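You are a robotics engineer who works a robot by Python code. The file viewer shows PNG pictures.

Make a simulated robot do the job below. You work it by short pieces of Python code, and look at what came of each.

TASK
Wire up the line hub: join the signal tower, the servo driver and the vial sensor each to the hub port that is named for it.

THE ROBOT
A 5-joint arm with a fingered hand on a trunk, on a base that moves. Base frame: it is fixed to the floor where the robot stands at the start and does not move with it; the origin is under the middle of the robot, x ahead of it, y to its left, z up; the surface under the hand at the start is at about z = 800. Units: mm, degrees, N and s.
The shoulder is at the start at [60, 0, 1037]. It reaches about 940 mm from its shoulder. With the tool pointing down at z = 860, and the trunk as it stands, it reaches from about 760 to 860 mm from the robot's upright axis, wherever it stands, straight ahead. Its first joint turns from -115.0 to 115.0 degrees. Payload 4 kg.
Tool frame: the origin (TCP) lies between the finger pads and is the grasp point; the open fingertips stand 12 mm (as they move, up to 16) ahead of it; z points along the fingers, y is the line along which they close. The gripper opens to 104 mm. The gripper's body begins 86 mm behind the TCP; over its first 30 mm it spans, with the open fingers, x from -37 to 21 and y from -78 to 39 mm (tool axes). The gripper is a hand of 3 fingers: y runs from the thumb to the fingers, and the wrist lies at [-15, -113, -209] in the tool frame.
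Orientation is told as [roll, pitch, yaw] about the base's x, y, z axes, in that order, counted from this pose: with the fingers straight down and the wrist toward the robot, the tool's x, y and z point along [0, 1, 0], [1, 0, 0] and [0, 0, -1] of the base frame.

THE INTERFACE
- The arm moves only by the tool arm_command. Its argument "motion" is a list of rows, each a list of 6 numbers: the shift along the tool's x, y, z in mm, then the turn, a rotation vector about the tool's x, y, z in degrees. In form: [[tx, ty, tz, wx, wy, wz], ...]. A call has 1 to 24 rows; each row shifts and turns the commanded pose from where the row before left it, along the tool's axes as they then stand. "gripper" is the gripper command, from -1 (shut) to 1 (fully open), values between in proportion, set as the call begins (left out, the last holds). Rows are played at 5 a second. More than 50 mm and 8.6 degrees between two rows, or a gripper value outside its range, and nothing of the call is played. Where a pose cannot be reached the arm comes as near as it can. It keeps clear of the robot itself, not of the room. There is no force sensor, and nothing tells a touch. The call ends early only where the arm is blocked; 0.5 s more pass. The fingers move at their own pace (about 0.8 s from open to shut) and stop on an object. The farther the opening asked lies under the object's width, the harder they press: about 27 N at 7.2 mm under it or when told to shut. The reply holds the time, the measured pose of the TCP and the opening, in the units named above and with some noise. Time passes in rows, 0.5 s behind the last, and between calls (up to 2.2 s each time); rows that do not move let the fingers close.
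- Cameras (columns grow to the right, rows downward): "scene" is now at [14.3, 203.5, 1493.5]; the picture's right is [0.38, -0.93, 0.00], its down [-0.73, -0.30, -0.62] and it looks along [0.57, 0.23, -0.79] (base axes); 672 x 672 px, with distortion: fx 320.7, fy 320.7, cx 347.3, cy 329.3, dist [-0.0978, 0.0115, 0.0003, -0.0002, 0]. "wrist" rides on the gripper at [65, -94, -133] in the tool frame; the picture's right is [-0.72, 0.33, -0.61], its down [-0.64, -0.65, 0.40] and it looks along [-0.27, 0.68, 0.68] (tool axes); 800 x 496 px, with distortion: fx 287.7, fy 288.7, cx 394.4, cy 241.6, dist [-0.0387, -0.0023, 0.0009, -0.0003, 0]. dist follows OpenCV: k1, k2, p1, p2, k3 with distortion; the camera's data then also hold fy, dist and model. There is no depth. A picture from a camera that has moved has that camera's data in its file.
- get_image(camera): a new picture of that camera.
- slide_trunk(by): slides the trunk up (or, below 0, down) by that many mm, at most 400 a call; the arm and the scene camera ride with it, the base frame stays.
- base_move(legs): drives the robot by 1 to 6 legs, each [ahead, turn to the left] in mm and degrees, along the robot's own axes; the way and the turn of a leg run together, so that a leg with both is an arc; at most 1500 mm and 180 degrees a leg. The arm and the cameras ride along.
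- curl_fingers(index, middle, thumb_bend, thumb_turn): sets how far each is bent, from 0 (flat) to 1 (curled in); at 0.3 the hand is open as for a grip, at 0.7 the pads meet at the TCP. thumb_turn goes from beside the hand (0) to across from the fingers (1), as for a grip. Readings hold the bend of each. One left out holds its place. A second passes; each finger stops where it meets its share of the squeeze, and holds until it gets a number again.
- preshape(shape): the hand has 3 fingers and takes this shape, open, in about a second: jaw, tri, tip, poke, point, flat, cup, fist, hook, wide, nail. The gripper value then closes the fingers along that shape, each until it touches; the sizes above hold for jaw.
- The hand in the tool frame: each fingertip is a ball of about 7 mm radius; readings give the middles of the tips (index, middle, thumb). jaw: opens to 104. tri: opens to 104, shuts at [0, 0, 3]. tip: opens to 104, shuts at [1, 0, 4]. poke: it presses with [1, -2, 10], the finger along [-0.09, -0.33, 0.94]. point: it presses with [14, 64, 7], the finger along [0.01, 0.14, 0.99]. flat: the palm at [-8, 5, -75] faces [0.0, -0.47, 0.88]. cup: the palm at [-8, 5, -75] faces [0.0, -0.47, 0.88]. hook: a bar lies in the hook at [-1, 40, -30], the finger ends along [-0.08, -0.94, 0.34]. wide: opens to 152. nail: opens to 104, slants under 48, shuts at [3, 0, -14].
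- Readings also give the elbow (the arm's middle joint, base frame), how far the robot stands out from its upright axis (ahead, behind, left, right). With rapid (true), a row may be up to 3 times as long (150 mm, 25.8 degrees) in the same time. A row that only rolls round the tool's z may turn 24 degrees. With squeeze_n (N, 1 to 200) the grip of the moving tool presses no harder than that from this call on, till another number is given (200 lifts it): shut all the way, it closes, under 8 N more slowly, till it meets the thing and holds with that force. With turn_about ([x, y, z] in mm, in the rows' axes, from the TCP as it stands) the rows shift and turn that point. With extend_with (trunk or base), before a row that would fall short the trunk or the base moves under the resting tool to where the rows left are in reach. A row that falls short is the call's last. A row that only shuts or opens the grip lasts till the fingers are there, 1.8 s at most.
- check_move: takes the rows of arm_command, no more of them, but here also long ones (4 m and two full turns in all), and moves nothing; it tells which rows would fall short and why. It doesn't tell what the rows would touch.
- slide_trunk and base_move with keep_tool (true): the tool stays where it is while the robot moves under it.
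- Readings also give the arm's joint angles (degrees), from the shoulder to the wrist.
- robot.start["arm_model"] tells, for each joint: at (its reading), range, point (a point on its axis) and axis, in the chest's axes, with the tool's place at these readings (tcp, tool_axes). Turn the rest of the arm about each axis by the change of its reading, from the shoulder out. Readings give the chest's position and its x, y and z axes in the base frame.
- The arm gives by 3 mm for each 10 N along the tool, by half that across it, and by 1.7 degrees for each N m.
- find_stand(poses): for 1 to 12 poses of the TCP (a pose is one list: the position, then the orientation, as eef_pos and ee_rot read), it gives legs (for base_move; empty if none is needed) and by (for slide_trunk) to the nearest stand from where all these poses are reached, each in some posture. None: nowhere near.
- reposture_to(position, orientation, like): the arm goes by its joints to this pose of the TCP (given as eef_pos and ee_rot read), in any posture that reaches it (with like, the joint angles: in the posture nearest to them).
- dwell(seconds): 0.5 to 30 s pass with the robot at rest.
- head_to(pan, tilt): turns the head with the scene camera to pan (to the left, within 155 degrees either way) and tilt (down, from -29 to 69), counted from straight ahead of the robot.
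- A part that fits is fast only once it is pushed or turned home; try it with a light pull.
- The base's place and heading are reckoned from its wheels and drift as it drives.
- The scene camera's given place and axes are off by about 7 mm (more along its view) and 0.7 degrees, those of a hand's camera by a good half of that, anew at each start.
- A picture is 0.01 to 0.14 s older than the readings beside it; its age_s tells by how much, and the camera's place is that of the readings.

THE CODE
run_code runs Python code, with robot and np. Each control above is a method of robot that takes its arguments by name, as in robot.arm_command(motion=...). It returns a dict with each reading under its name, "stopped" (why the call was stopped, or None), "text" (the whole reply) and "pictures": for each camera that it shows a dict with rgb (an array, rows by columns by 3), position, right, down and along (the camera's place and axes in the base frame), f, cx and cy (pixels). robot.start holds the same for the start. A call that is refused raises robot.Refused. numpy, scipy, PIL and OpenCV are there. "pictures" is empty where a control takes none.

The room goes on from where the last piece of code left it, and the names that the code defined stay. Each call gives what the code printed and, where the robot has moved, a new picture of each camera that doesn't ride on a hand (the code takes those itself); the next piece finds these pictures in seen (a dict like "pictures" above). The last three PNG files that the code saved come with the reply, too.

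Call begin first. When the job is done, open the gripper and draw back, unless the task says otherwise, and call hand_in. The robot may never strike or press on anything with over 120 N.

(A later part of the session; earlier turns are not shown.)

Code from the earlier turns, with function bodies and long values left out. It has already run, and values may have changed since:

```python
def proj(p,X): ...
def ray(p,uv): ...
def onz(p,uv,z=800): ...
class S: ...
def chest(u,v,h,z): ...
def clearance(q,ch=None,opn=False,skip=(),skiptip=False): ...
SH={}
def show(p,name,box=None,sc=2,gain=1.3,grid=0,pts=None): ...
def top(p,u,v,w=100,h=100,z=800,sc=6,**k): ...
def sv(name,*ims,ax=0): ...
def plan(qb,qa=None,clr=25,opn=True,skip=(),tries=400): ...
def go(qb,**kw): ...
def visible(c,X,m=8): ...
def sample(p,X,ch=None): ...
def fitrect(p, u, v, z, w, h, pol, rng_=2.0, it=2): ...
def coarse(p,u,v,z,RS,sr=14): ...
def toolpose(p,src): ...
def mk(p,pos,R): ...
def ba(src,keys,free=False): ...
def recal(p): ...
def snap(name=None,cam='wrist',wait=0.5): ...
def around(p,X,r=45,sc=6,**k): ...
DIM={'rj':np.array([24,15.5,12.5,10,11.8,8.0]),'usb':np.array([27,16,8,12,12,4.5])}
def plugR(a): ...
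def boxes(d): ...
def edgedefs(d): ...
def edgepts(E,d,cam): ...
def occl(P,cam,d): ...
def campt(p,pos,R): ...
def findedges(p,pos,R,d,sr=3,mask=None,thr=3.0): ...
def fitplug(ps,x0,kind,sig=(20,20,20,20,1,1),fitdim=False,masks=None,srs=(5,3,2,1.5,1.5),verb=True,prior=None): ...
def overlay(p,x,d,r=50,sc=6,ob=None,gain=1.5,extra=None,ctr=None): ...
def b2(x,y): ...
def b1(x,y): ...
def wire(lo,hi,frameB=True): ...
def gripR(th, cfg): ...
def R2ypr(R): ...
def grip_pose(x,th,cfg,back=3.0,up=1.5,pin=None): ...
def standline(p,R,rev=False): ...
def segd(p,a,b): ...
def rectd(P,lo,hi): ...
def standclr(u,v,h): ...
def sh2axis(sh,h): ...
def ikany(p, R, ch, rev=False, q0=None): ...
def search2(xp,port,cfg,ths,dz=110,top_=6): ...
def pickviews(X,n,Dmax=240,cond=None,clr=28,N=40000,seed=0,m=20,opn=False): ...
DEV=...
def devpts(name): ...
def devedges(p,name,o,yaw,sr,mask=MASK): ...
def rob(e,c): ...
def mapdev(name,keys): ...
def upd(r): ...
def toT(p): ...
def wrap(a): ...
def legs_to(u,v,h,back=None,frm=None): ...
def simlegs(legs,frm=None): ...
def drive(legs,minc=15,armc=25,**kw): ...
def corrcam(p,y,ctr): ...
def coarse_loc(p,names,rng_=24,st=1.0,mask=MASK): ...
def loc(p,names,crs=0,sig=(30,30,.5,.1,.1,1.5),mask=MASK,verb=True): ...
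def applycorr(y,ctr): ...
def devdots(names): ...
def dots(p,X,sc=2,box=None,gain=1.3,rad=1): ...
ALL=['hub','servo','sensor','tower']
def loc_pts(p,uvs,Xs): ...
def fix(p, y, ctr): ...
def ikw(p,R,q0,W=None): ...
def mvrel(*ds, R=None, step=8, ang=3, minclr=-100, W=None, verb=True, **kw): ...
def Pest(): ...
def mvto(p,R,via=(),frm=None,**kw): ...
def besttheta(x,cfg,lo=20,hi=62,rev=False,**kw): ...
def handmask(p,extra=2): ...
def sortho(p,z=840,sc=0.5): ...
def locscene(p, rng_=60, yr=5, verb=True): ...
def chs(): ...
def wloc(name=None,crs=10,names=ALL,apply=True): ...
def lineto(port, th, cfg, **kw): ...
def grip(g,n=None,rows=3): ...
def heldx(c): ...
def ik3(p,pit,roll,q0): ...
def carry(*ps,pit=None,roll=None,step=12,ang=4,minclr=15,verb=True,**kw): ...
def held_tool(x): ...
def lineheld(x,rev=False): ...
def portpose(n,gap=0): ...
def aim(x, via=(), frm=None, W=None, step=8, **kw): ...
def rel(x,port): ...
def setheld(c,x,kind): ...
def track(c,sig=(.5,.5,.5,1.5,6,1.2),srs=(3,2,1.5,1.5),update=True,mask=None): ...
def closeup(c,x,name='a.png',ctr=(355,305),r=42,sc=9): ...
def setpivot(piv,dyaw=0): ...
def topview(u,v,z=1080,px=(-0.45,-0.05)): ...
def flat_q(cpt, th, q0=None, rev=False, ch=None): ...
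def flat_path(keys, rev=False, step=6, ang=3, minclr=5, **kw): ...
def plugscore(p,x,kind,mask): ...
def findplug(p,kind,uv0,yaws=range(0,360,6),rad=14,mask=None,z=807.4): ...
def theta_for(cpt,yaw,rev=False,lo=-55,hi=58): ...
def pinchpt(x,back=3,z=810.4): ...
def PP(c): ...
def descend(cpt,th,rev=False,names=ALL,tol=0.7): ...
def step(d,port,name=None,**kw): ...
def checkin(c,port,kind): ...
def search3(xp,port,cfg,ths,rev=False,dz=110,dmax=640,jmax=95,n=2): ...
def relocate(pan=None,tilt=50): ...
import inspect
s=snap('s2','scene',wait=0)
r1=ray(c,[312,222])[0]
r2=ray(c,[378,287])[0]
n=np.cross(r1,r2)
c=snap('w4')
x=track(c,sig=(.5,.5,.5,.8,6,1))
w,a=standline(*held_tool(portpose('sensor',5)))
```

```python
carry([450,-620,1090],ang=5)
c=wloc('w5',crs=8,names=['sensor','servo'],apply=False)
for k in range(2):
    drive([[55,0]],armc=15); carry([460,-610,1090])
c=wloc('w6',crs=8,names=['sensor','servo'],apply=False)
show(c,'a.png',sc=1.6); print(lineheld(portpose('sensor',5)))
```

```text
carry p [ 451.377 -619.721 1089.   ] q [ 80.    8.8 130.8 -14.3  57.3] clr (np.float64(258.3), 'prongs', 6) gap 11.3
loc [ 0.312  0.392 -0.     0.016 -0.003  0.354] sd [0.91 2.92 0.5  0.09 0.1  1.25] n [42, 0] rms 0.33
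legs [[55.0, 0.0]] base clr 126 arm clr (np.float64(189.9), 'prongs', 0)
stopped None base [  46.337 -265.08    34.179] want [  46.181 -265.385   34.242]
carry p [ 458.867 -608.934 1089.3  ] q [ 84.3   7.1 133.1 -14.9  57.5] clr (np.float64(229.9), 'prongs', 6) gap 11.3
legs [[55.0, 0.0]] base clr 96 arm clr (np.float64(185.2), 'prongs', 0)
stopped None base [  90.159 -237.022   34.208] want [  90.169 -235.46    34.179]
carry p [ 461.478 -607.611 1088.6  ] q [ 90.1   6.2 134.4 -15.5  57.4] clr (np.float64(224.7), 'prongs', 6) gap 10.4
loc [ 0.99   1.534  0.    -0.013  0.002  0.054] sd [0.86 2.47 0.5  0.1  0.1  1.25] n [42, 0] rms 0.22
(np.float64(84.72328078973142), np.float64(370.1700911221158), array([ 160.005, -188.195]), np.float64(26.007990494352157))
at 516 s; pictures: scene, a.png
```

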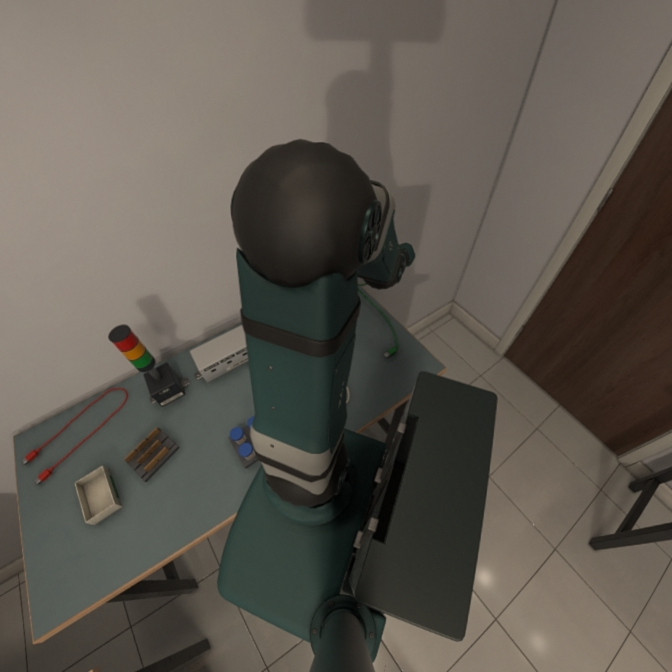

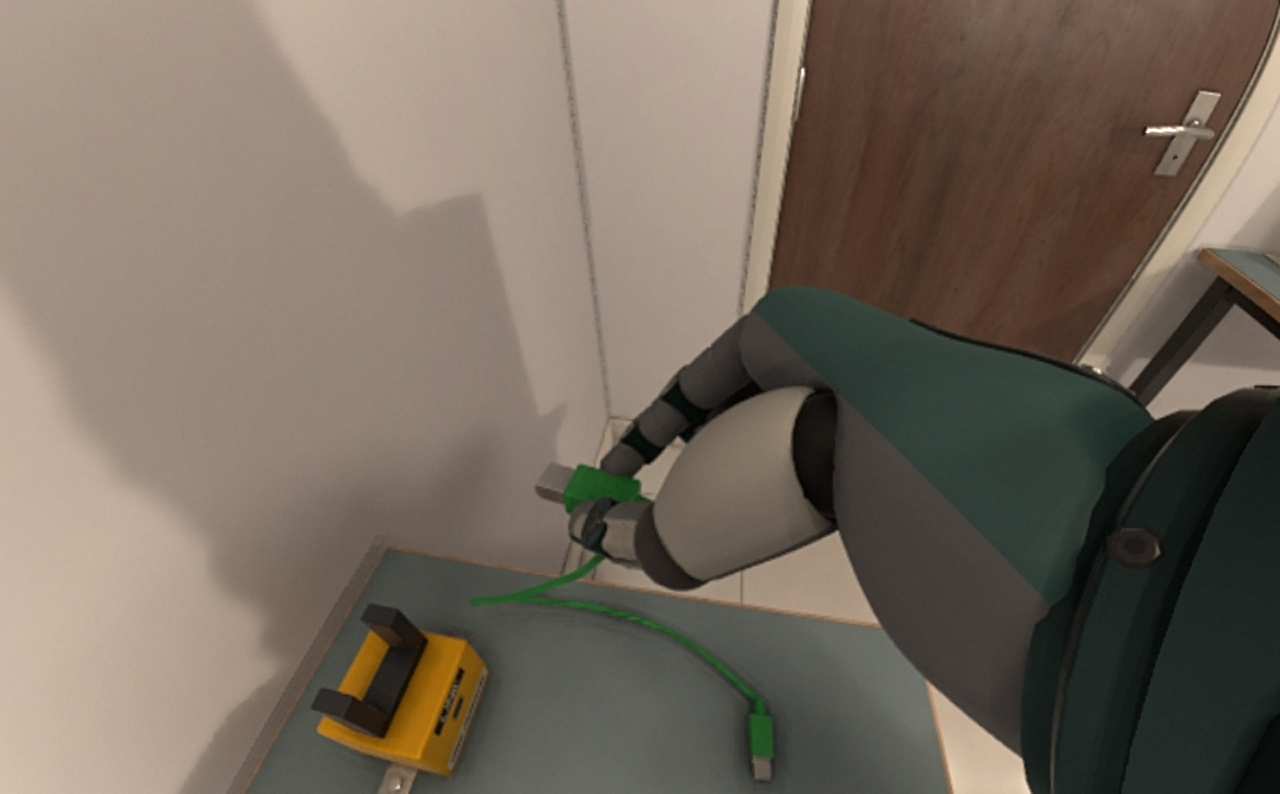

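```python
s=snap('s3','scene',wait=0); c=SH['w6']
show(s,'a.png',box=(330,250,450,380),sc=8,grid=10,gain=1.8)
print(onz(s,[391,354],807),onz(c,[476,460],807))
```

```text
[[ 360.192 -587.472  807.   ]] [[ 368.781 -598.953  807.   ]]
at 516 s; pictures: a.png
```

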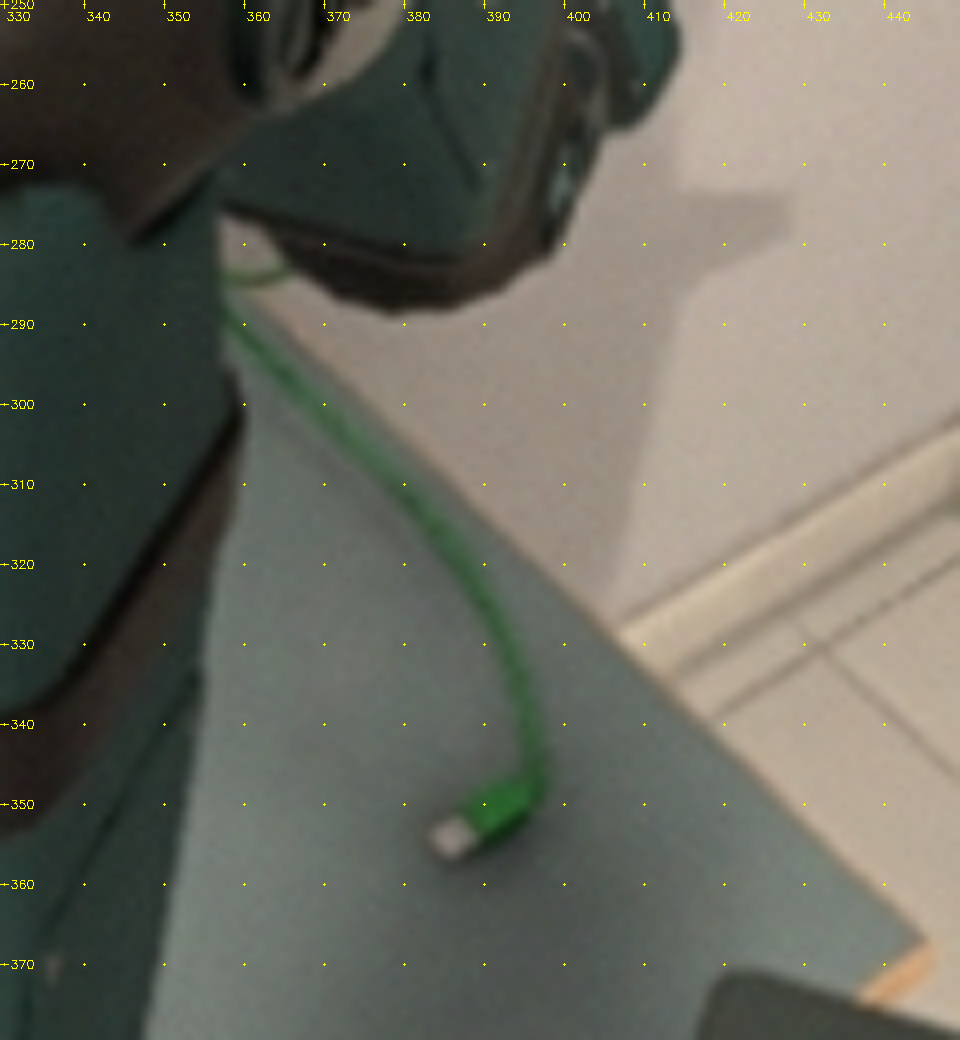

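```python
carry([420,-680,1090])
drive([[42,0]],armc=15); carry([430,-690,1080])
L=lineheld(portpose('sensor',5))[0]; print(L)
drive([[min(L-4,45),0]],armc=15); carry([440,-710,1010])
c=wloc('w7',crs=8,names=['sensor','servo'],apply=False)
show(c,'a.png',sc=1.6); print(lineheld(portpose('sensor',5)))
```

```text
carry p [ 419.152 -680.136 1090.   ] q [ 97.9  11.  127.7 -13.5  57.6] clr (np.float64(257.7), 'prongs', 6) gap 12.1
legs [[42.0, 0.0]] base clr 61 arm clr (np.float64(225.3), 'prongs', 0)
stopped None base [ 122.775 -212.106   34.208] want [ 124.758 -212.16    34.213]
carry p [ 429.94  -690.788 1080.4  ] q [101.3  14.8 124.4 -14.   57.7] clr (np.float64(243.6), 'vials', 'upper') gap 12.2
46.81693310205147
legs [[42.8, 0.0]] base clr 29 arm clr (np.float64(214.6), 'prongs', 0)
stopped None base [ 157.96  -189.668   34.213] want [ 156.618 -190.337   34.208]
carry p [ 440.082 -710.161 1010.7  ] q [105.1  27.5 120.3 -22.6  57.7] clr (np.float64(219.9), 'prongs', 2) gap 10.6
loc [0. 0. 0. 0. 0. 0.] sd [30.  30.   0.5  0.1  0.1  1.5] n [0, 0] rms 0.0
(np.float64(1.698978603566357), np.float64(370.70937787694464), array([ 159.681, -187.764]), np.float64(26.332219646001334))
at 524 s; pictures: scene, a.png
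```

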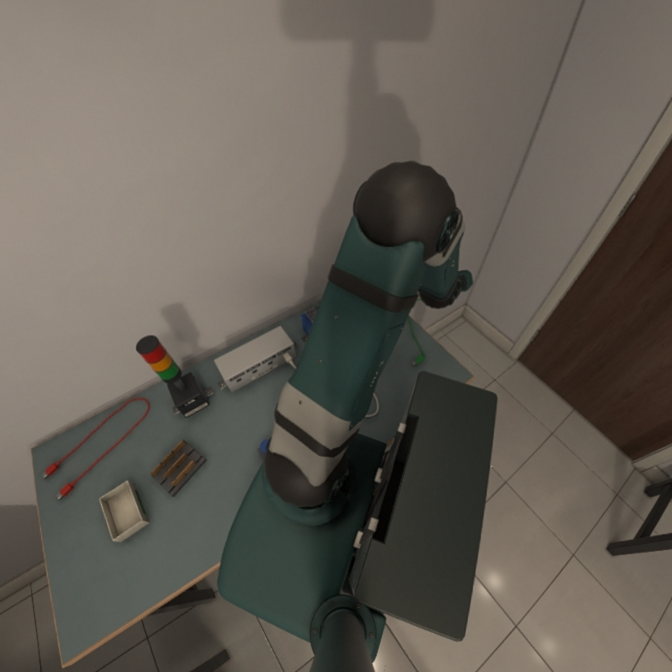

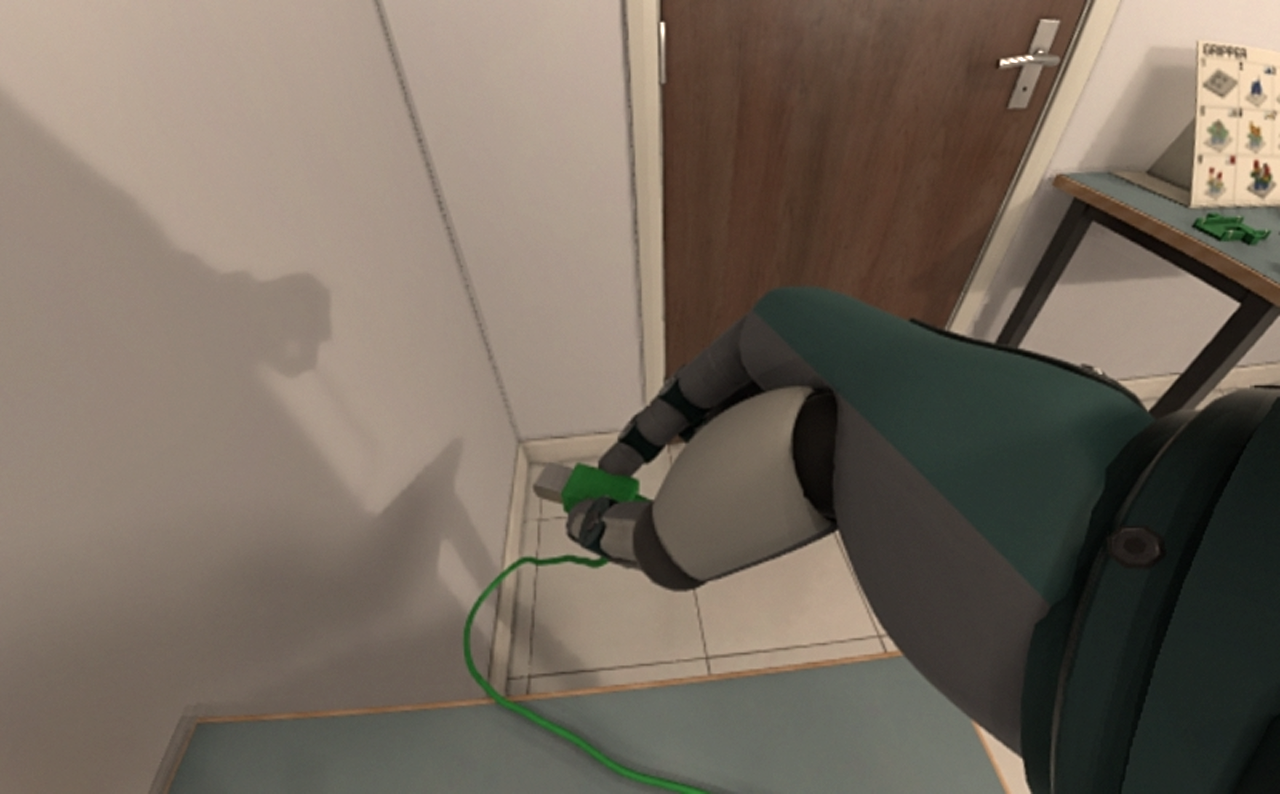

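```python
carry([450,-690,930])
c1=snap('w8')
carry([490,-600,900])
c=wloc('w9',crs=8,names=['sensor','servo'],apply=True)
sv('a.png',show(c1,None,sc=1.3),show(c,None,sc=1.3),ax=0); print(lineheld(portpose('sensor',5)))
```

```text
carry p [ 449.932 -690.316  929.7  ] q [103.6  38.1 121.7 -34.6  57.7] clr (np.float64(140.8), 'table', 6) gap 10.6
carry p [ 488.082 -600.002  901.7  ] q [ 96.   39.  132.  -45.7  57.7] clr (np.float64(108.3), 'table', 6) gap 10.6
loc [ 3.02   1.905 -0.362 -0.016  0.043  0.088] sd [0.27 0.35 0.37 0.09 0.09 0.2 ] n [106, 0] rms 0.34
base now [ 160.67  -187.32    34.301]
(np.float64(-1.0624533199916373), np.float64(370.61087576830397), array([ 159.792, -187.919]), np.float64(26.00856759053147))
at 530 s; pictures: scene, a.png
```

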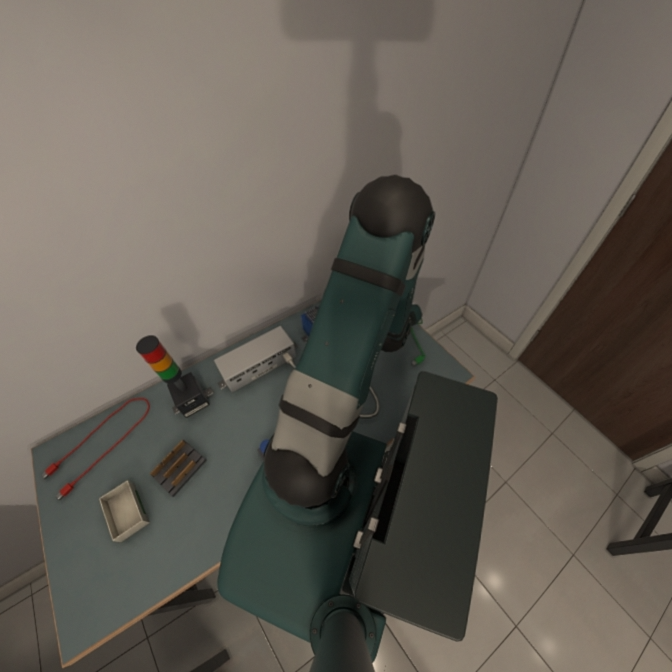

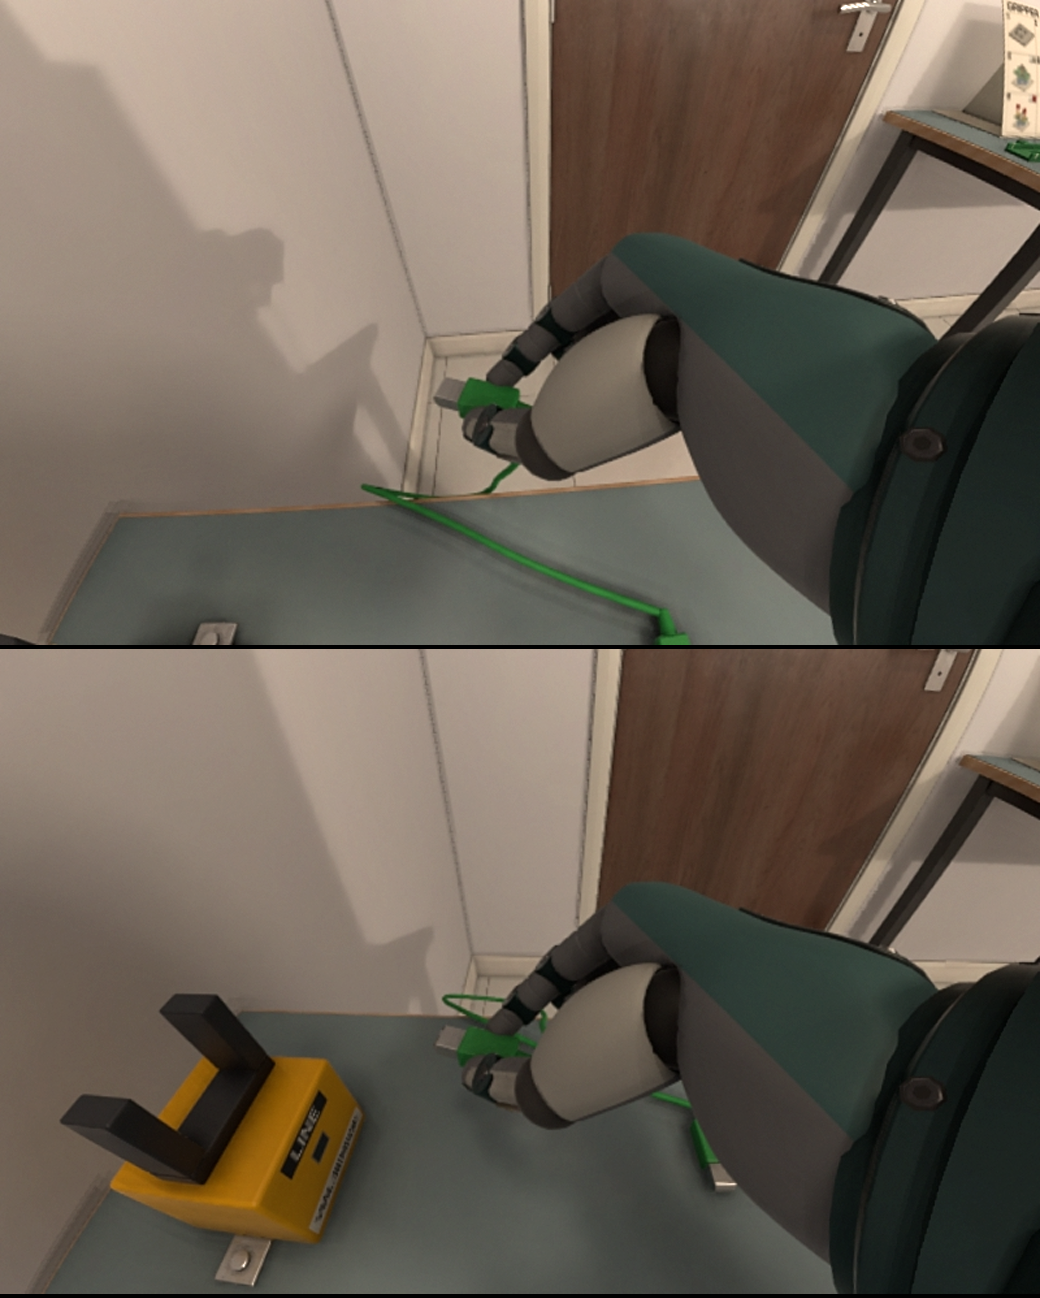

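```python
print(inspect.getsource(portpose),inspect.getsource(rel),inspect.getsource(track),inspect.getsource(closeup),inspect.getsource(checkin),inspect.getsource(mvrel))
x=track(c,sig=(.5,.5,.5,.8,6,1))
aim(portpose('sensor',28),via=[[520,-572,865]])
c=wloc('w10',crs=3,names=['sensor','servo']); x=track(c,sig=(.5,.5,.5,.8,6,1)); rel(x,'sensor'); closeup(c,x,ctr=(335,305),r=60,sc=6)
```

```text
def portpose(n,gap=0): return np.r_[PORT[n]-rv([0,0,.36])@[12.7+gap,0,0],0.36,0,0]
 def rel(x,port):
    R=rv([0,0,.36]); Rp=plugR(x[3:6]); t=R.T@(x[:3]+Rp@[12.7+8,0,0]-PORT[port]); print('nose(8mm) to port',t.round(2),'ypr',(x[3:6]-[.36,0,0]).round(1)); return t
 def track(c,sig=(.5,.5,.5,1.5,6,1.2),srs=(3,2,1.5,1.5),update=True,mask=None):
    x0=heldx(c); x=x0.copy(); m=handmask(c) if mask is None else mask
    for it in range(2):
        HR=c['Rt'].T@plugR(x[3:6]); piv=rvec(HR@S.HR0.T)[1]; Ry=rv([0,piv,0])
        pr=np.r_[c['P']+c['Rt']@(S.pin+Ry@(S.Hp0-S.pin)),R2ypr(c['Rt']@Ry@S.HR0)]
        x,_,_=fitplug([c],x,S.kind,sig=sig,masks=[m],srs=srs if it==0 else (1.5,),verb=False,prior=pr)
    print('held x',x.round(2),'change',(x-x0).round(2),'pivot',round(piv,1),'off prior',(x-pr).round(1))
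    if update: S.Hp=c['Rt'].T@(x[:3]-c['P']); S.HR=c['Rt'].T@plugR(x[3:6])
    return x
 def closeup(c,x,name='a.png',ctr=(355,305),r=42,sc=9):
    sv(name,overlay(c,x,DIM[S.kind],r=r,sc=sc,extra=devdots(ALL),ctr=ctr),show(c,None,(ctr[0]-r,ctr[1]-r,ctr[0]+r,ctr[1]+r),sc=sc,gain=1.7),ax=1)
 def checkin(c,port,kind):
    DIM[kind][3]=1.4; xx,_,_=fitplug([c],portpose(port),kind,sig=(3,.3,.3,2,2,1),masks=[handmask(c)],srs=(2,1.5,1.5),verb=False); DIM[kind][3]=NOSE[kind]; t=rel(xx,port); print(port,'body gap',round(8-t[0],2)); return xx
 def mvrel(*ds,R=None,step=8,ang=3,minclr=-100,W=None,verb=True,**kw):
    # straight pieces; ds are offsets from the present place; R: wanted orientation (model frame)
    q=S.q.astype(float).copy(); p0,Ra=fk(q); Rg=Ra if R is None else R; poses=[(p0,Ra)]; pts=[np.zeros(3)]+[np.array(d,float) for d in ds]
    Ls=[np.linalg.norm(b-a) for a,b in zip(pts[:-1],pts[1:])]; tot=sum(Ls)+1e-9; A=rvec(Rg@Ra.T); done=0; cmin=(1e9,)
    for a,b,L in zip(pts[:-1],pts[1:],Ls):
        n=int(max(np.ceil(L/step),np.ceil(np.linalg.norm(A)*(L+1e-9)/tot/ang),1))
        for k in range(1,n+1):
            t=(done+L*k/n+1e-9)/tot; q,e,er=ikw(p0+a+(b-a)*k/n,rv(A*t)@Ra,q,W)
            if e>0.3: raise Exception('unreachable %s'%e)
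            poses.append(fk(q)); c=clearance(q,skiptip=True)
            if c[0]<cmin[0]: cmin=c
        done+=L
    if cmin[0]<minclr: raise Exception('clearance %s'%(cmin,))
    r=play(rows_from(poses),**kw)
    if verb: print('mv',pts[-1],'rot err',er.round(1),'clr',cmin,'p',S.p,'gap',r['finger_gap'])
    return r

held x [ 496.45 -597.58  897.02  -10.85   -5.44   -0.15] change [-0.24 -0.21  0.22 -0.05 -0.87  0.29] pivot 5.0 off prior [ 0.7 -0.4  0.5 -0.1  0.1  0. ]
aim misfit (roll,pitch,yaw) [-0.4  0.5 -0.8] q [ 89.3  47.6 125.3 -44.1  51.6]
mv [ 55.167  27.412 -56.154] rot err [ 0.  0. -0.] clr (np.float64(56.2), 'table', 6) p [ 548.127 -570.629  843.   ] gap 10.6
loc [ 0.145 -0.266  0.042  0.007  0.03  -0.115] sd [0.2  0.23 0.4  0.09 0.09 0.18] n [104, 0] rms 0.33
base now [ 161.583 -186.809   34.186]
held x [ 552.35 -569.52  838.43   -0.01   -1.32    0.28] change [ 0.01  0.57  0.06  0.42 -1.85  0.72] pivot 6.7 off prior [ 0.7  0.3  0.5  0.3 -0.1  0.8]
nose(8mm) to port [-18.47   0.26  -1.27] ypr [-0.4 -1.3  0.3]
at 533 s; pictures: scene, a.png
```

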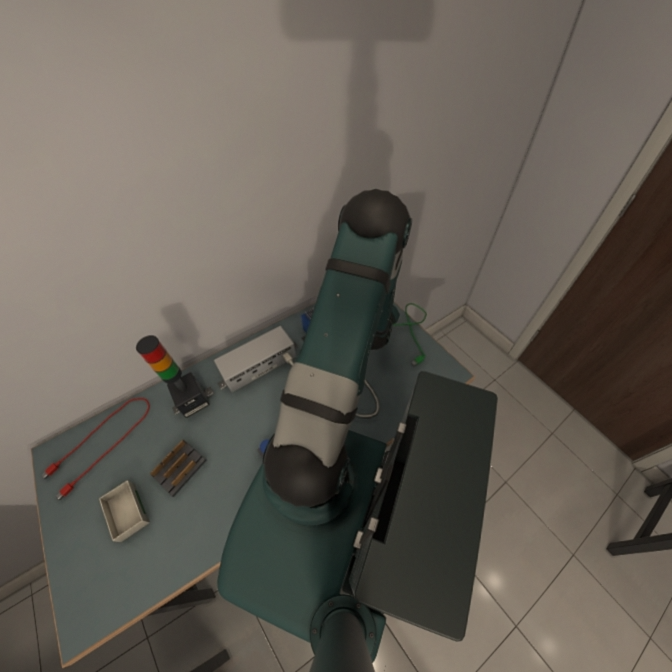

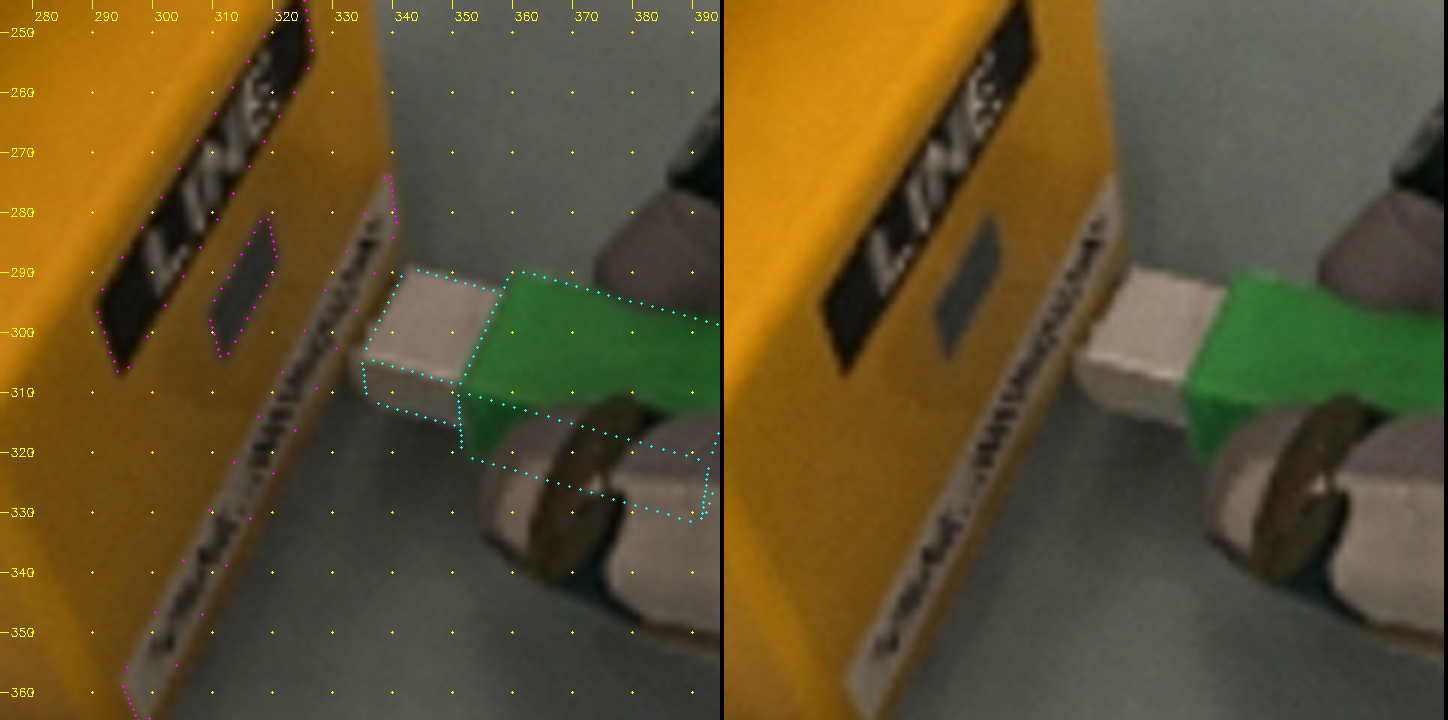

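```python
ks=list(SH.keys()); print(ks[-22:])
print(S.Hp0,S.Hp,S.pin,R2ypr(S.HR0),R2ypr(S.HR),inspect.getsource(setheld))
sel=[k for k in ks[-22:] if SH[k]['rgb'].shape[1]==800]
for k in sel: print(k,SH[k]['tp'].round(),SH[k]['tips'][[0,2]].round(1).tolist())
```

```text
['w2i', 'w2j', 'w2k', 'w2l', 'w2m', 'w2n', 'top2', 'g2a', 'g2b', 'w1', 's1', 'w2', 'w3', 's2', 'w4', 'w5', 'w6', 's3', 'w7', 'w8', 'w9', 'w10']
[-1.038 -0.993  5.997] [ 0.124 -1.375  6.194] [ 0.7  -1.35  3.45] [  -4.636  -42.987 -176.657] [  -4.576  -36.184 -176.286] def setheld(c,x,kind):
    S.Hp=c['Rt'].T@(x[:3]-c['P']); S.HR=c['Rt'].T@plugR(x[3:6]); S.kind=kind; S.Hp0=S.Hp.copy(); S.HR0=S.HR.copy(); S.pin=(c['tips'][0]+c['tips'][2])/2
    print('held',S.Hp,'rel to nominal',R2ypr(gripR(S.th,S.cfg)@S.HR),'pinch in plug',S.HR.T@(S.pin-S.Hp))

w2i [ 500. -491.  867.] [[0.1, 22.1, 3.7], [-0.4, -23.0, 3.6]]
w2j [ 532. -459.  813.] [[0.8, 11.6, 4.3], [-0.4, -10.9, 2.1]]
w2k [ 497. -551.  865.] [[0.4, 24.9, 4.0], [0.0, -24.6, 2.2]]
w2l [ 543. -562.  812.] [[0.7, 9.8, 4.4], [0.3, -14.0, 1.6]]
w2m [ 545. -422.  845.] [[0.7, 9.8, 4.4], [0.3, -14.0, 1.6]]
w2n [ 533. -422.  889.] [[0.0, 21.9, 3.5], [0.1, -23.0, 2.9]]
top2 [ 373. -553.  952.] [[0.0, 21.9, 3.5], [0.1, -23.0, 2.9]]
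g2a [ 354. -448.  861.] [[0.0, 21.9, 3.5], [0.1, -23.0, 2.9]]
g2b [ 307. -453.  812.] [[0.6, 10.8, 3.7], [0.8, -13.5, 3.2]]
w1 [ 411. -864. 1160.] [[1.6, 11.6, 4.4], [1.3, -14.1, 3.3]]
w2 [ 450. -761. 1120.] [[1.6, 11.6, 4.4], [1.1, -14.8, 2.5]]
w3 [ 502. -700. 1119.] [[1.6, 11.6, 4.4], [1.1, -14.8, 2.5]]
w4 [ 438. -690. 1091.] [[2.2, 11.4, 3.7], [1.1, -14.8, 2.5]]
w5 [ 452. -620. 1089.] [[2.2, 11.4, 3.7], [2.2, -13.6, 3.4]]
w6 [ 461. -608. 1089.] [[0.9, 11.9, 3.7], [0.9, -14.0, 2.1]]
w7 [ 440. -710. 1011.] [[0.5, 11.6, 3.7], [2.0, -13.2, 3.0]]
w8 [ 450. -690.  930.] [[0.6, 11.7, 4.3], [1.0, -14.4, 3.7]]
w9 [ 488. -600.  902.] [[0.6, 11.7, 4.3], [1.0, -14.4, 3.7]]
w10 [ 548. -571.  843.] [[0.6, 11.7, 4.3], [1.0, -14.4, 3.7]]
at 533 s; pictures: none, as the robot has not moved
```

```python
ims=[]
for k in ['g2b','w1','w4','w10']:
    p=SH[k]; P=p.get('P',p['tp']); Rt=p.get('Rt',p['tR'])
    row=[]
    for Hp,HR in ((S.Hp0,S.HR0),(S.Hp,S.HR)):
        xx=np.r_[P+Rt@Hp,R2ypr(Rt@HR)]
        row.append(overlay(p,xx,DIM['g'],r=38,sc=5,ctr=(368,305)))
    ims.append(np.concatenate(row,0))
sv('a.png',*ims,ax=1)
```

```text
at 533 s; pictures: a.png
```

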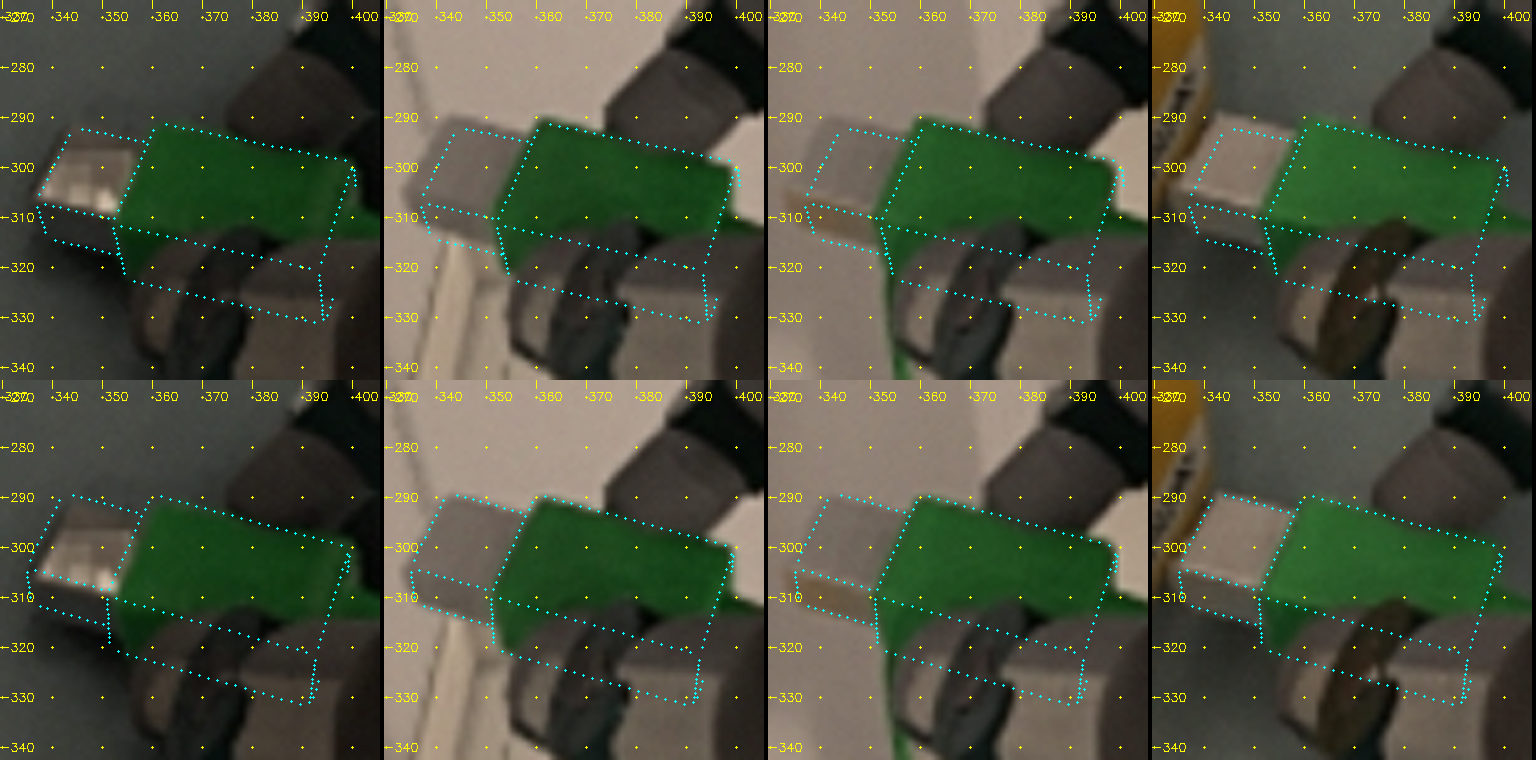

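```python
SIG=(.5,.5,.5,.8,6,1)
aim(portpose('sensor',16),frm=c,step=3)
c=wloc('g2c',crs=2,names=['sensor','servo']); x=track(c,sig=SIG); t=rel(x,'sensor'); closeup(c,x,ctr=(345,300),r=42,sc=9)
```

```text
aim misfit (roll,pitch,yaw) [ 0.4 -0.6  0.9] q [ 88.3  47.8 123.6 -42.1  50.9]
mv [10.557 -0.753  1.568] rot err [ 0. -0.  0.] clr (np.float64(43.7), 'sensor', 6) p [ 558.618 -572.489  844.8  ] gap 10.6
loc [-0.662  0.63  -0.053 -0.004  0.028  0.014] sd [0.19 0.25 0.43 0.1  0.09 0.19] n [84, 0] rms 0.32
base now [ 160.826 -186.278   34.2  ]
held x [ 562.15 -570.61  839.68    1.1     1.56    0.65] change [ 0.04 -0.27 -0.09 -0.1   2.14  0.19] pivot 4.9 off prior [0.8 0.1 0.4 0.2 0.3 0.9]
nose(8mm) to port [-8.69 -0.48 -1.06] ypr [0.7 1.6 0.7]
at 535 s; pictures: scene, a.png
```

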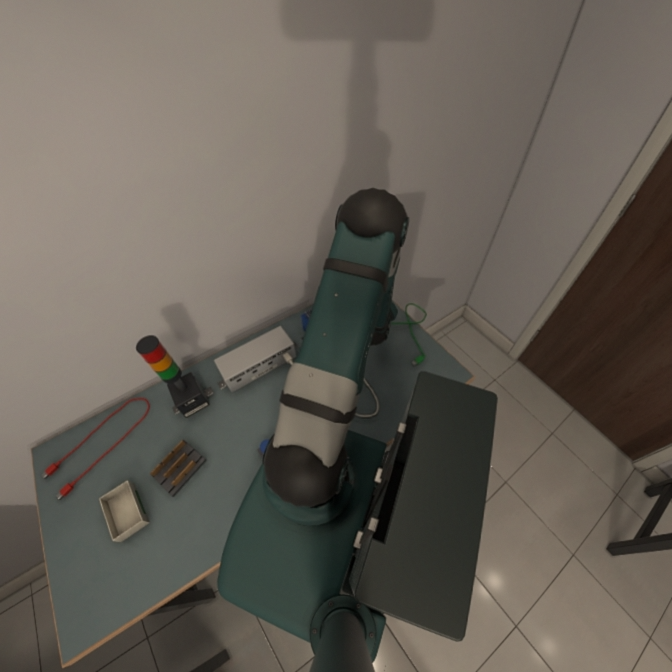

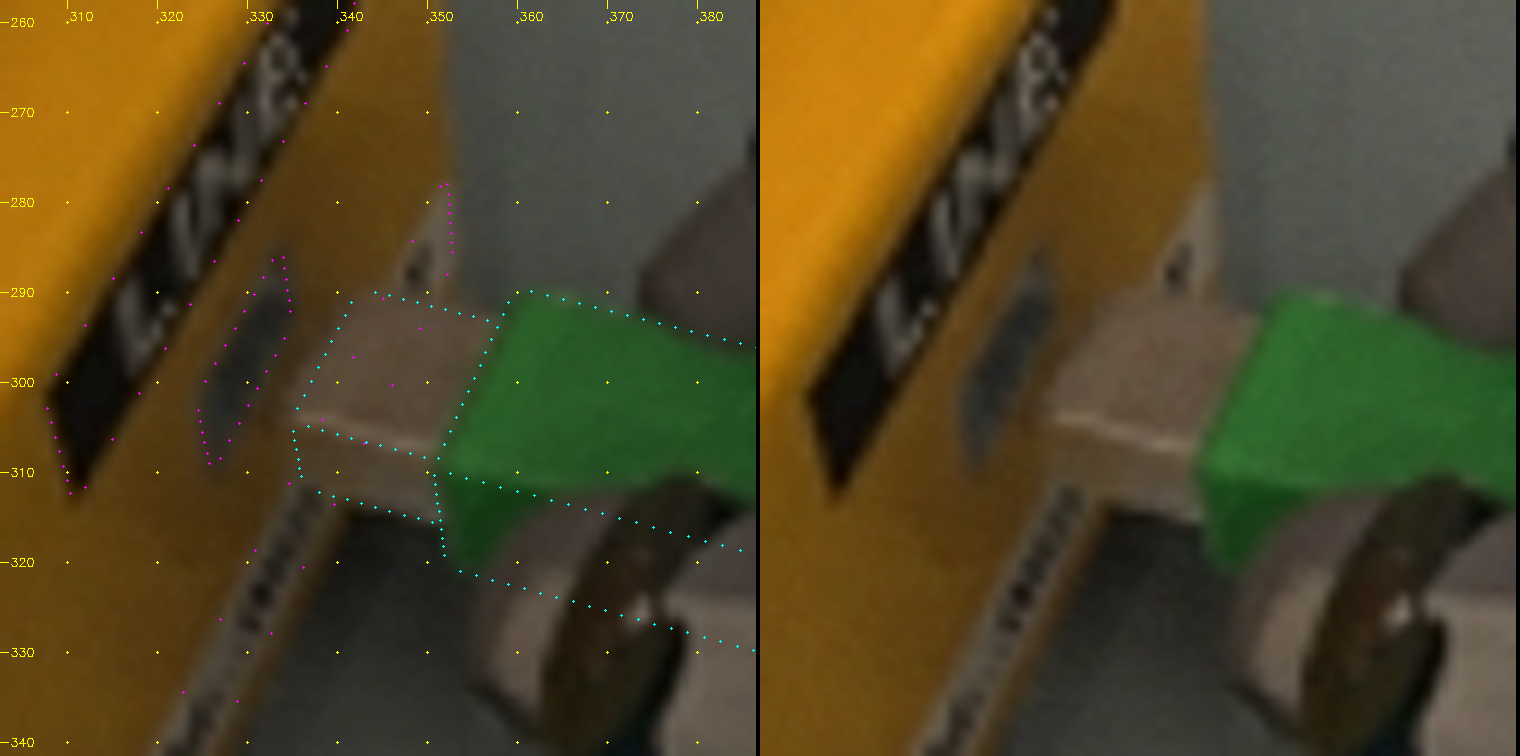

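```python
SIG=(1.,.7,.5,.8,4,1)
c,x=step([3,0.3,0.7],'sensor','g2d'); closeup(c,x,ctr=(350,300),r=42,sc=9)
```

```text
TCP [-30.91  -1.23   6.55] tips [[0.6, 11.7, 4.3], [1.0, -14.4, 3.7]]
held x [ 564.54 -570.02  841.55    1.02    2.08    0.83] change [ 0.01 -0.04 -0.19 -0.4   0.61  0.11] pivot 4.1 off prior [ 0.9  0.   0.2 -0.2  0.   1. ]
nose(8mm) to port [-6.3   0.06  0.63] ypr [0.7 2.1 0.8]
   body gap 14.3
at 537 s; pictures: scene, a.png
```

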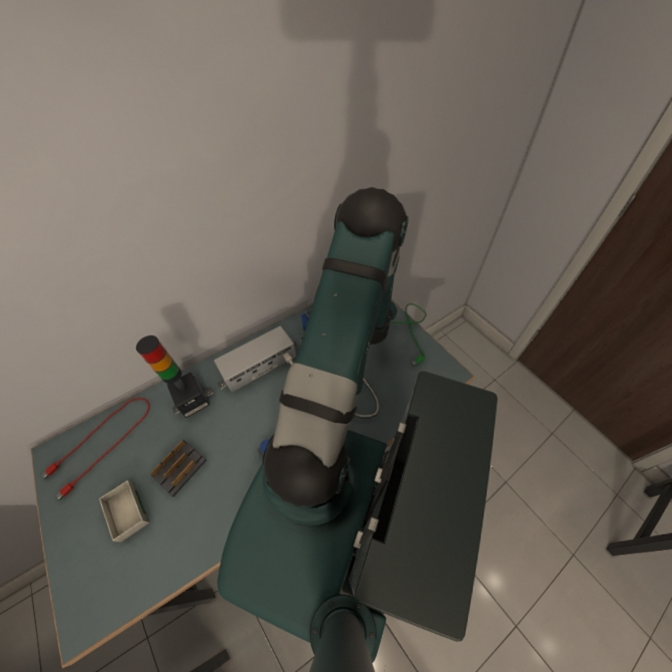

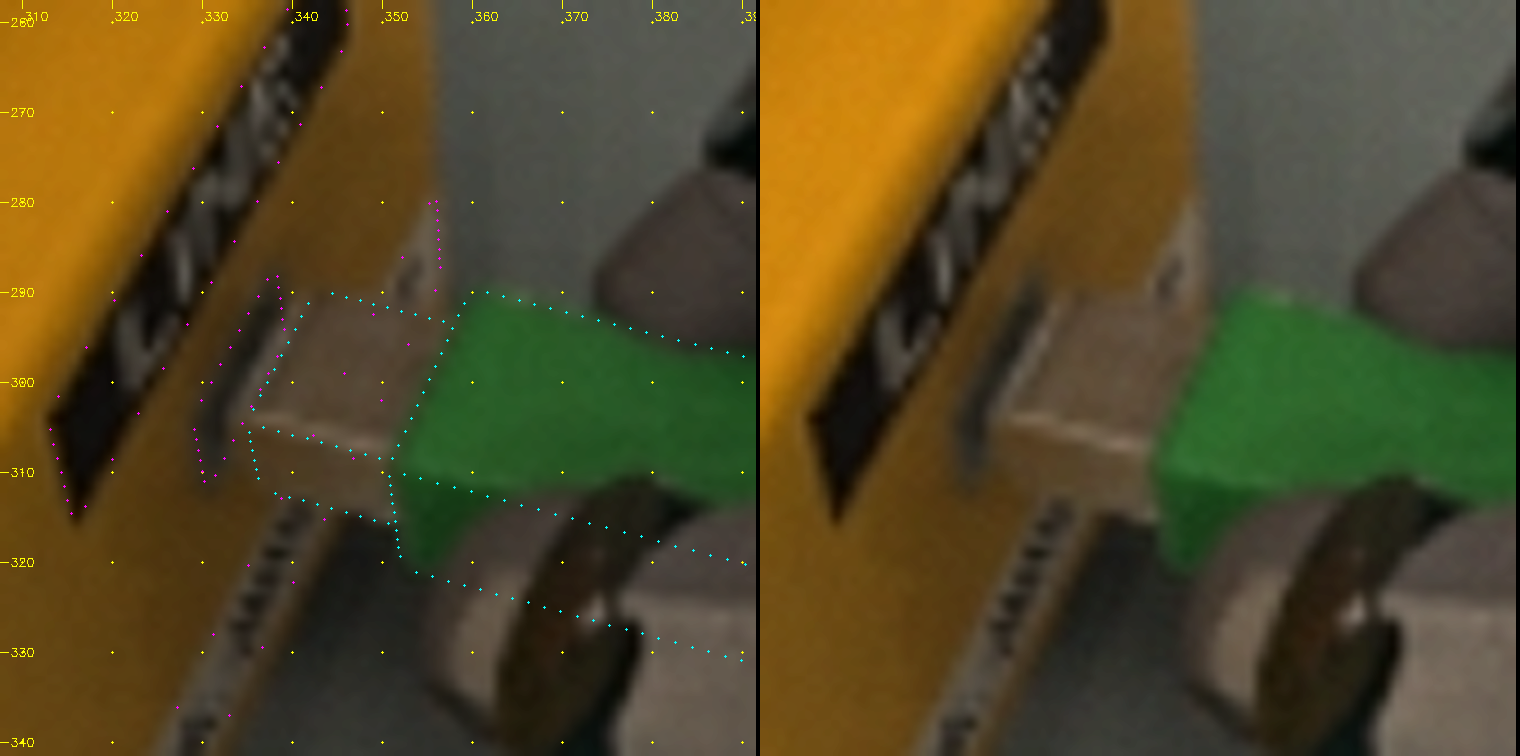

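```python
c,x=step([2.5,0,-0.6],'sensor','g2e'); a1=show(c,None,(308,258,392,342),sc=6,gain=1.7)
c,x=step([3,0,0],'sensor','g2f'); a2=show(c,None,(308,258,392,342),sc=6,gain=1.7)
sv('a.png',a1,a2,overlay(c,x,DIM['g'],r=42,sc=6,extra=devdots(ALL),ctr=(350,300)),ax=1)
```

```text
TCP [-27.87  -0.7    5.13] tips [[0.6, 11.7, 4.3], [1.0, -14.4, 3.7]]
held x [ 567.99 -569.54  840.29    0.94   -1.97    0.22] change [ 0.41 -0.05  0.14 -0.1  -3.92 -0.63] pivot 7.6 off prior [ 1.1 -0.   0.4 -0.3 -0.4  0.5]
nose(8mm) to port [-2.84  0.49  0.83] ypr [ 0.6 -2.   0.2]
   body gap 10.84
TCP [-25.5   -0.36   6.02] tips [[0.4, 10.5, 3.1], [0.7, -12.9, 3.2]]
held x [ 569.83 -569.57  840.97    1.41   -0.49    0.16] change [-0.54 -0.4  -0.22  0.26  1.55 -0.22] pivot 6.4 off prior [ 0.6 -0.4  0.2 -0.  -0.   0.3]
nose(8mm) to port [-0.99  0.61  0.97] ypr [ 1.  -0.5  0.2]
   body gap 8.99
at 539 s; pictures: scene, a.png
```

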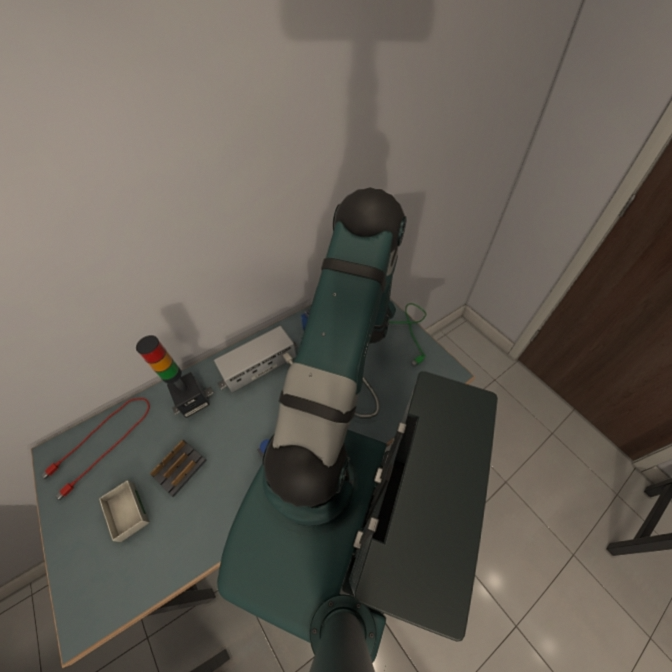

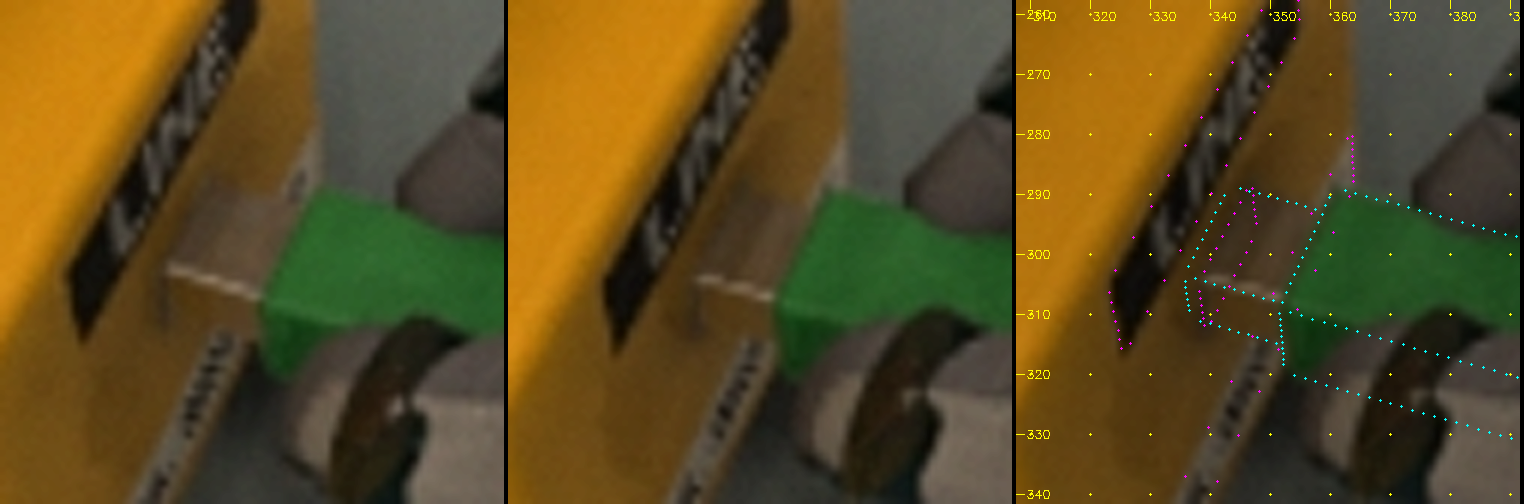

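```python
c,x=step([3,-0.5,-1.2],'sensor','g2g'); a1=show(c,None,(308,258,392,342),sc=6,gain=1.7)
c,x=step([3,0,-0.7],'sensor','g2h'); a2=show(c,None,(308,258,392,342),sc=6,gain=1.7)
sv('a.png',a1,a2,overlay(c,x,DIM['g'],r=42,sc=6,extra=devdots(ALL),ctr=(350,300)),ax=1)
```

```text
TCP [-22.78  -0.75   4.7 ] tips [[0.4, 10.5, 3.1], [0.7, -12.9, 3.2]]
held x [ 572.21 -569.89  839.64    1.02   -1.38    0.39] change [-0.35  0.05 -0.02 -0.58 -0.82  0.22] pivot 7.2 off prior [ 0.3 -0.3  0.1 -0.6 -0.1  0.5]
nose(8mm) to port [ 1.39  0.14 -0.03] ypr [ 0.7 -1.4  0.4]
   body gap 6.61
TCP [-21.16  -0.78   4.2 ] tips [[0.4, 10.5, 3.1], [0.7, -12.9, 3.2]]
held x [ 573.49 -570.32  838.77    1.26   -2.26    0.32] change [-0.34 -0.42 -0.37  0.22 -0.85 -0.28] pivot 8.1 off prior [-0.1 -0.8 -0.3 -0.4  0.   0.3]
nose(8mm) to port [ 2.65 -0.22 -0.58] ypr [ 0.9 -2.3  0.3]
   body gap 5.35
at 542 s; pictures: scene, a.png
```

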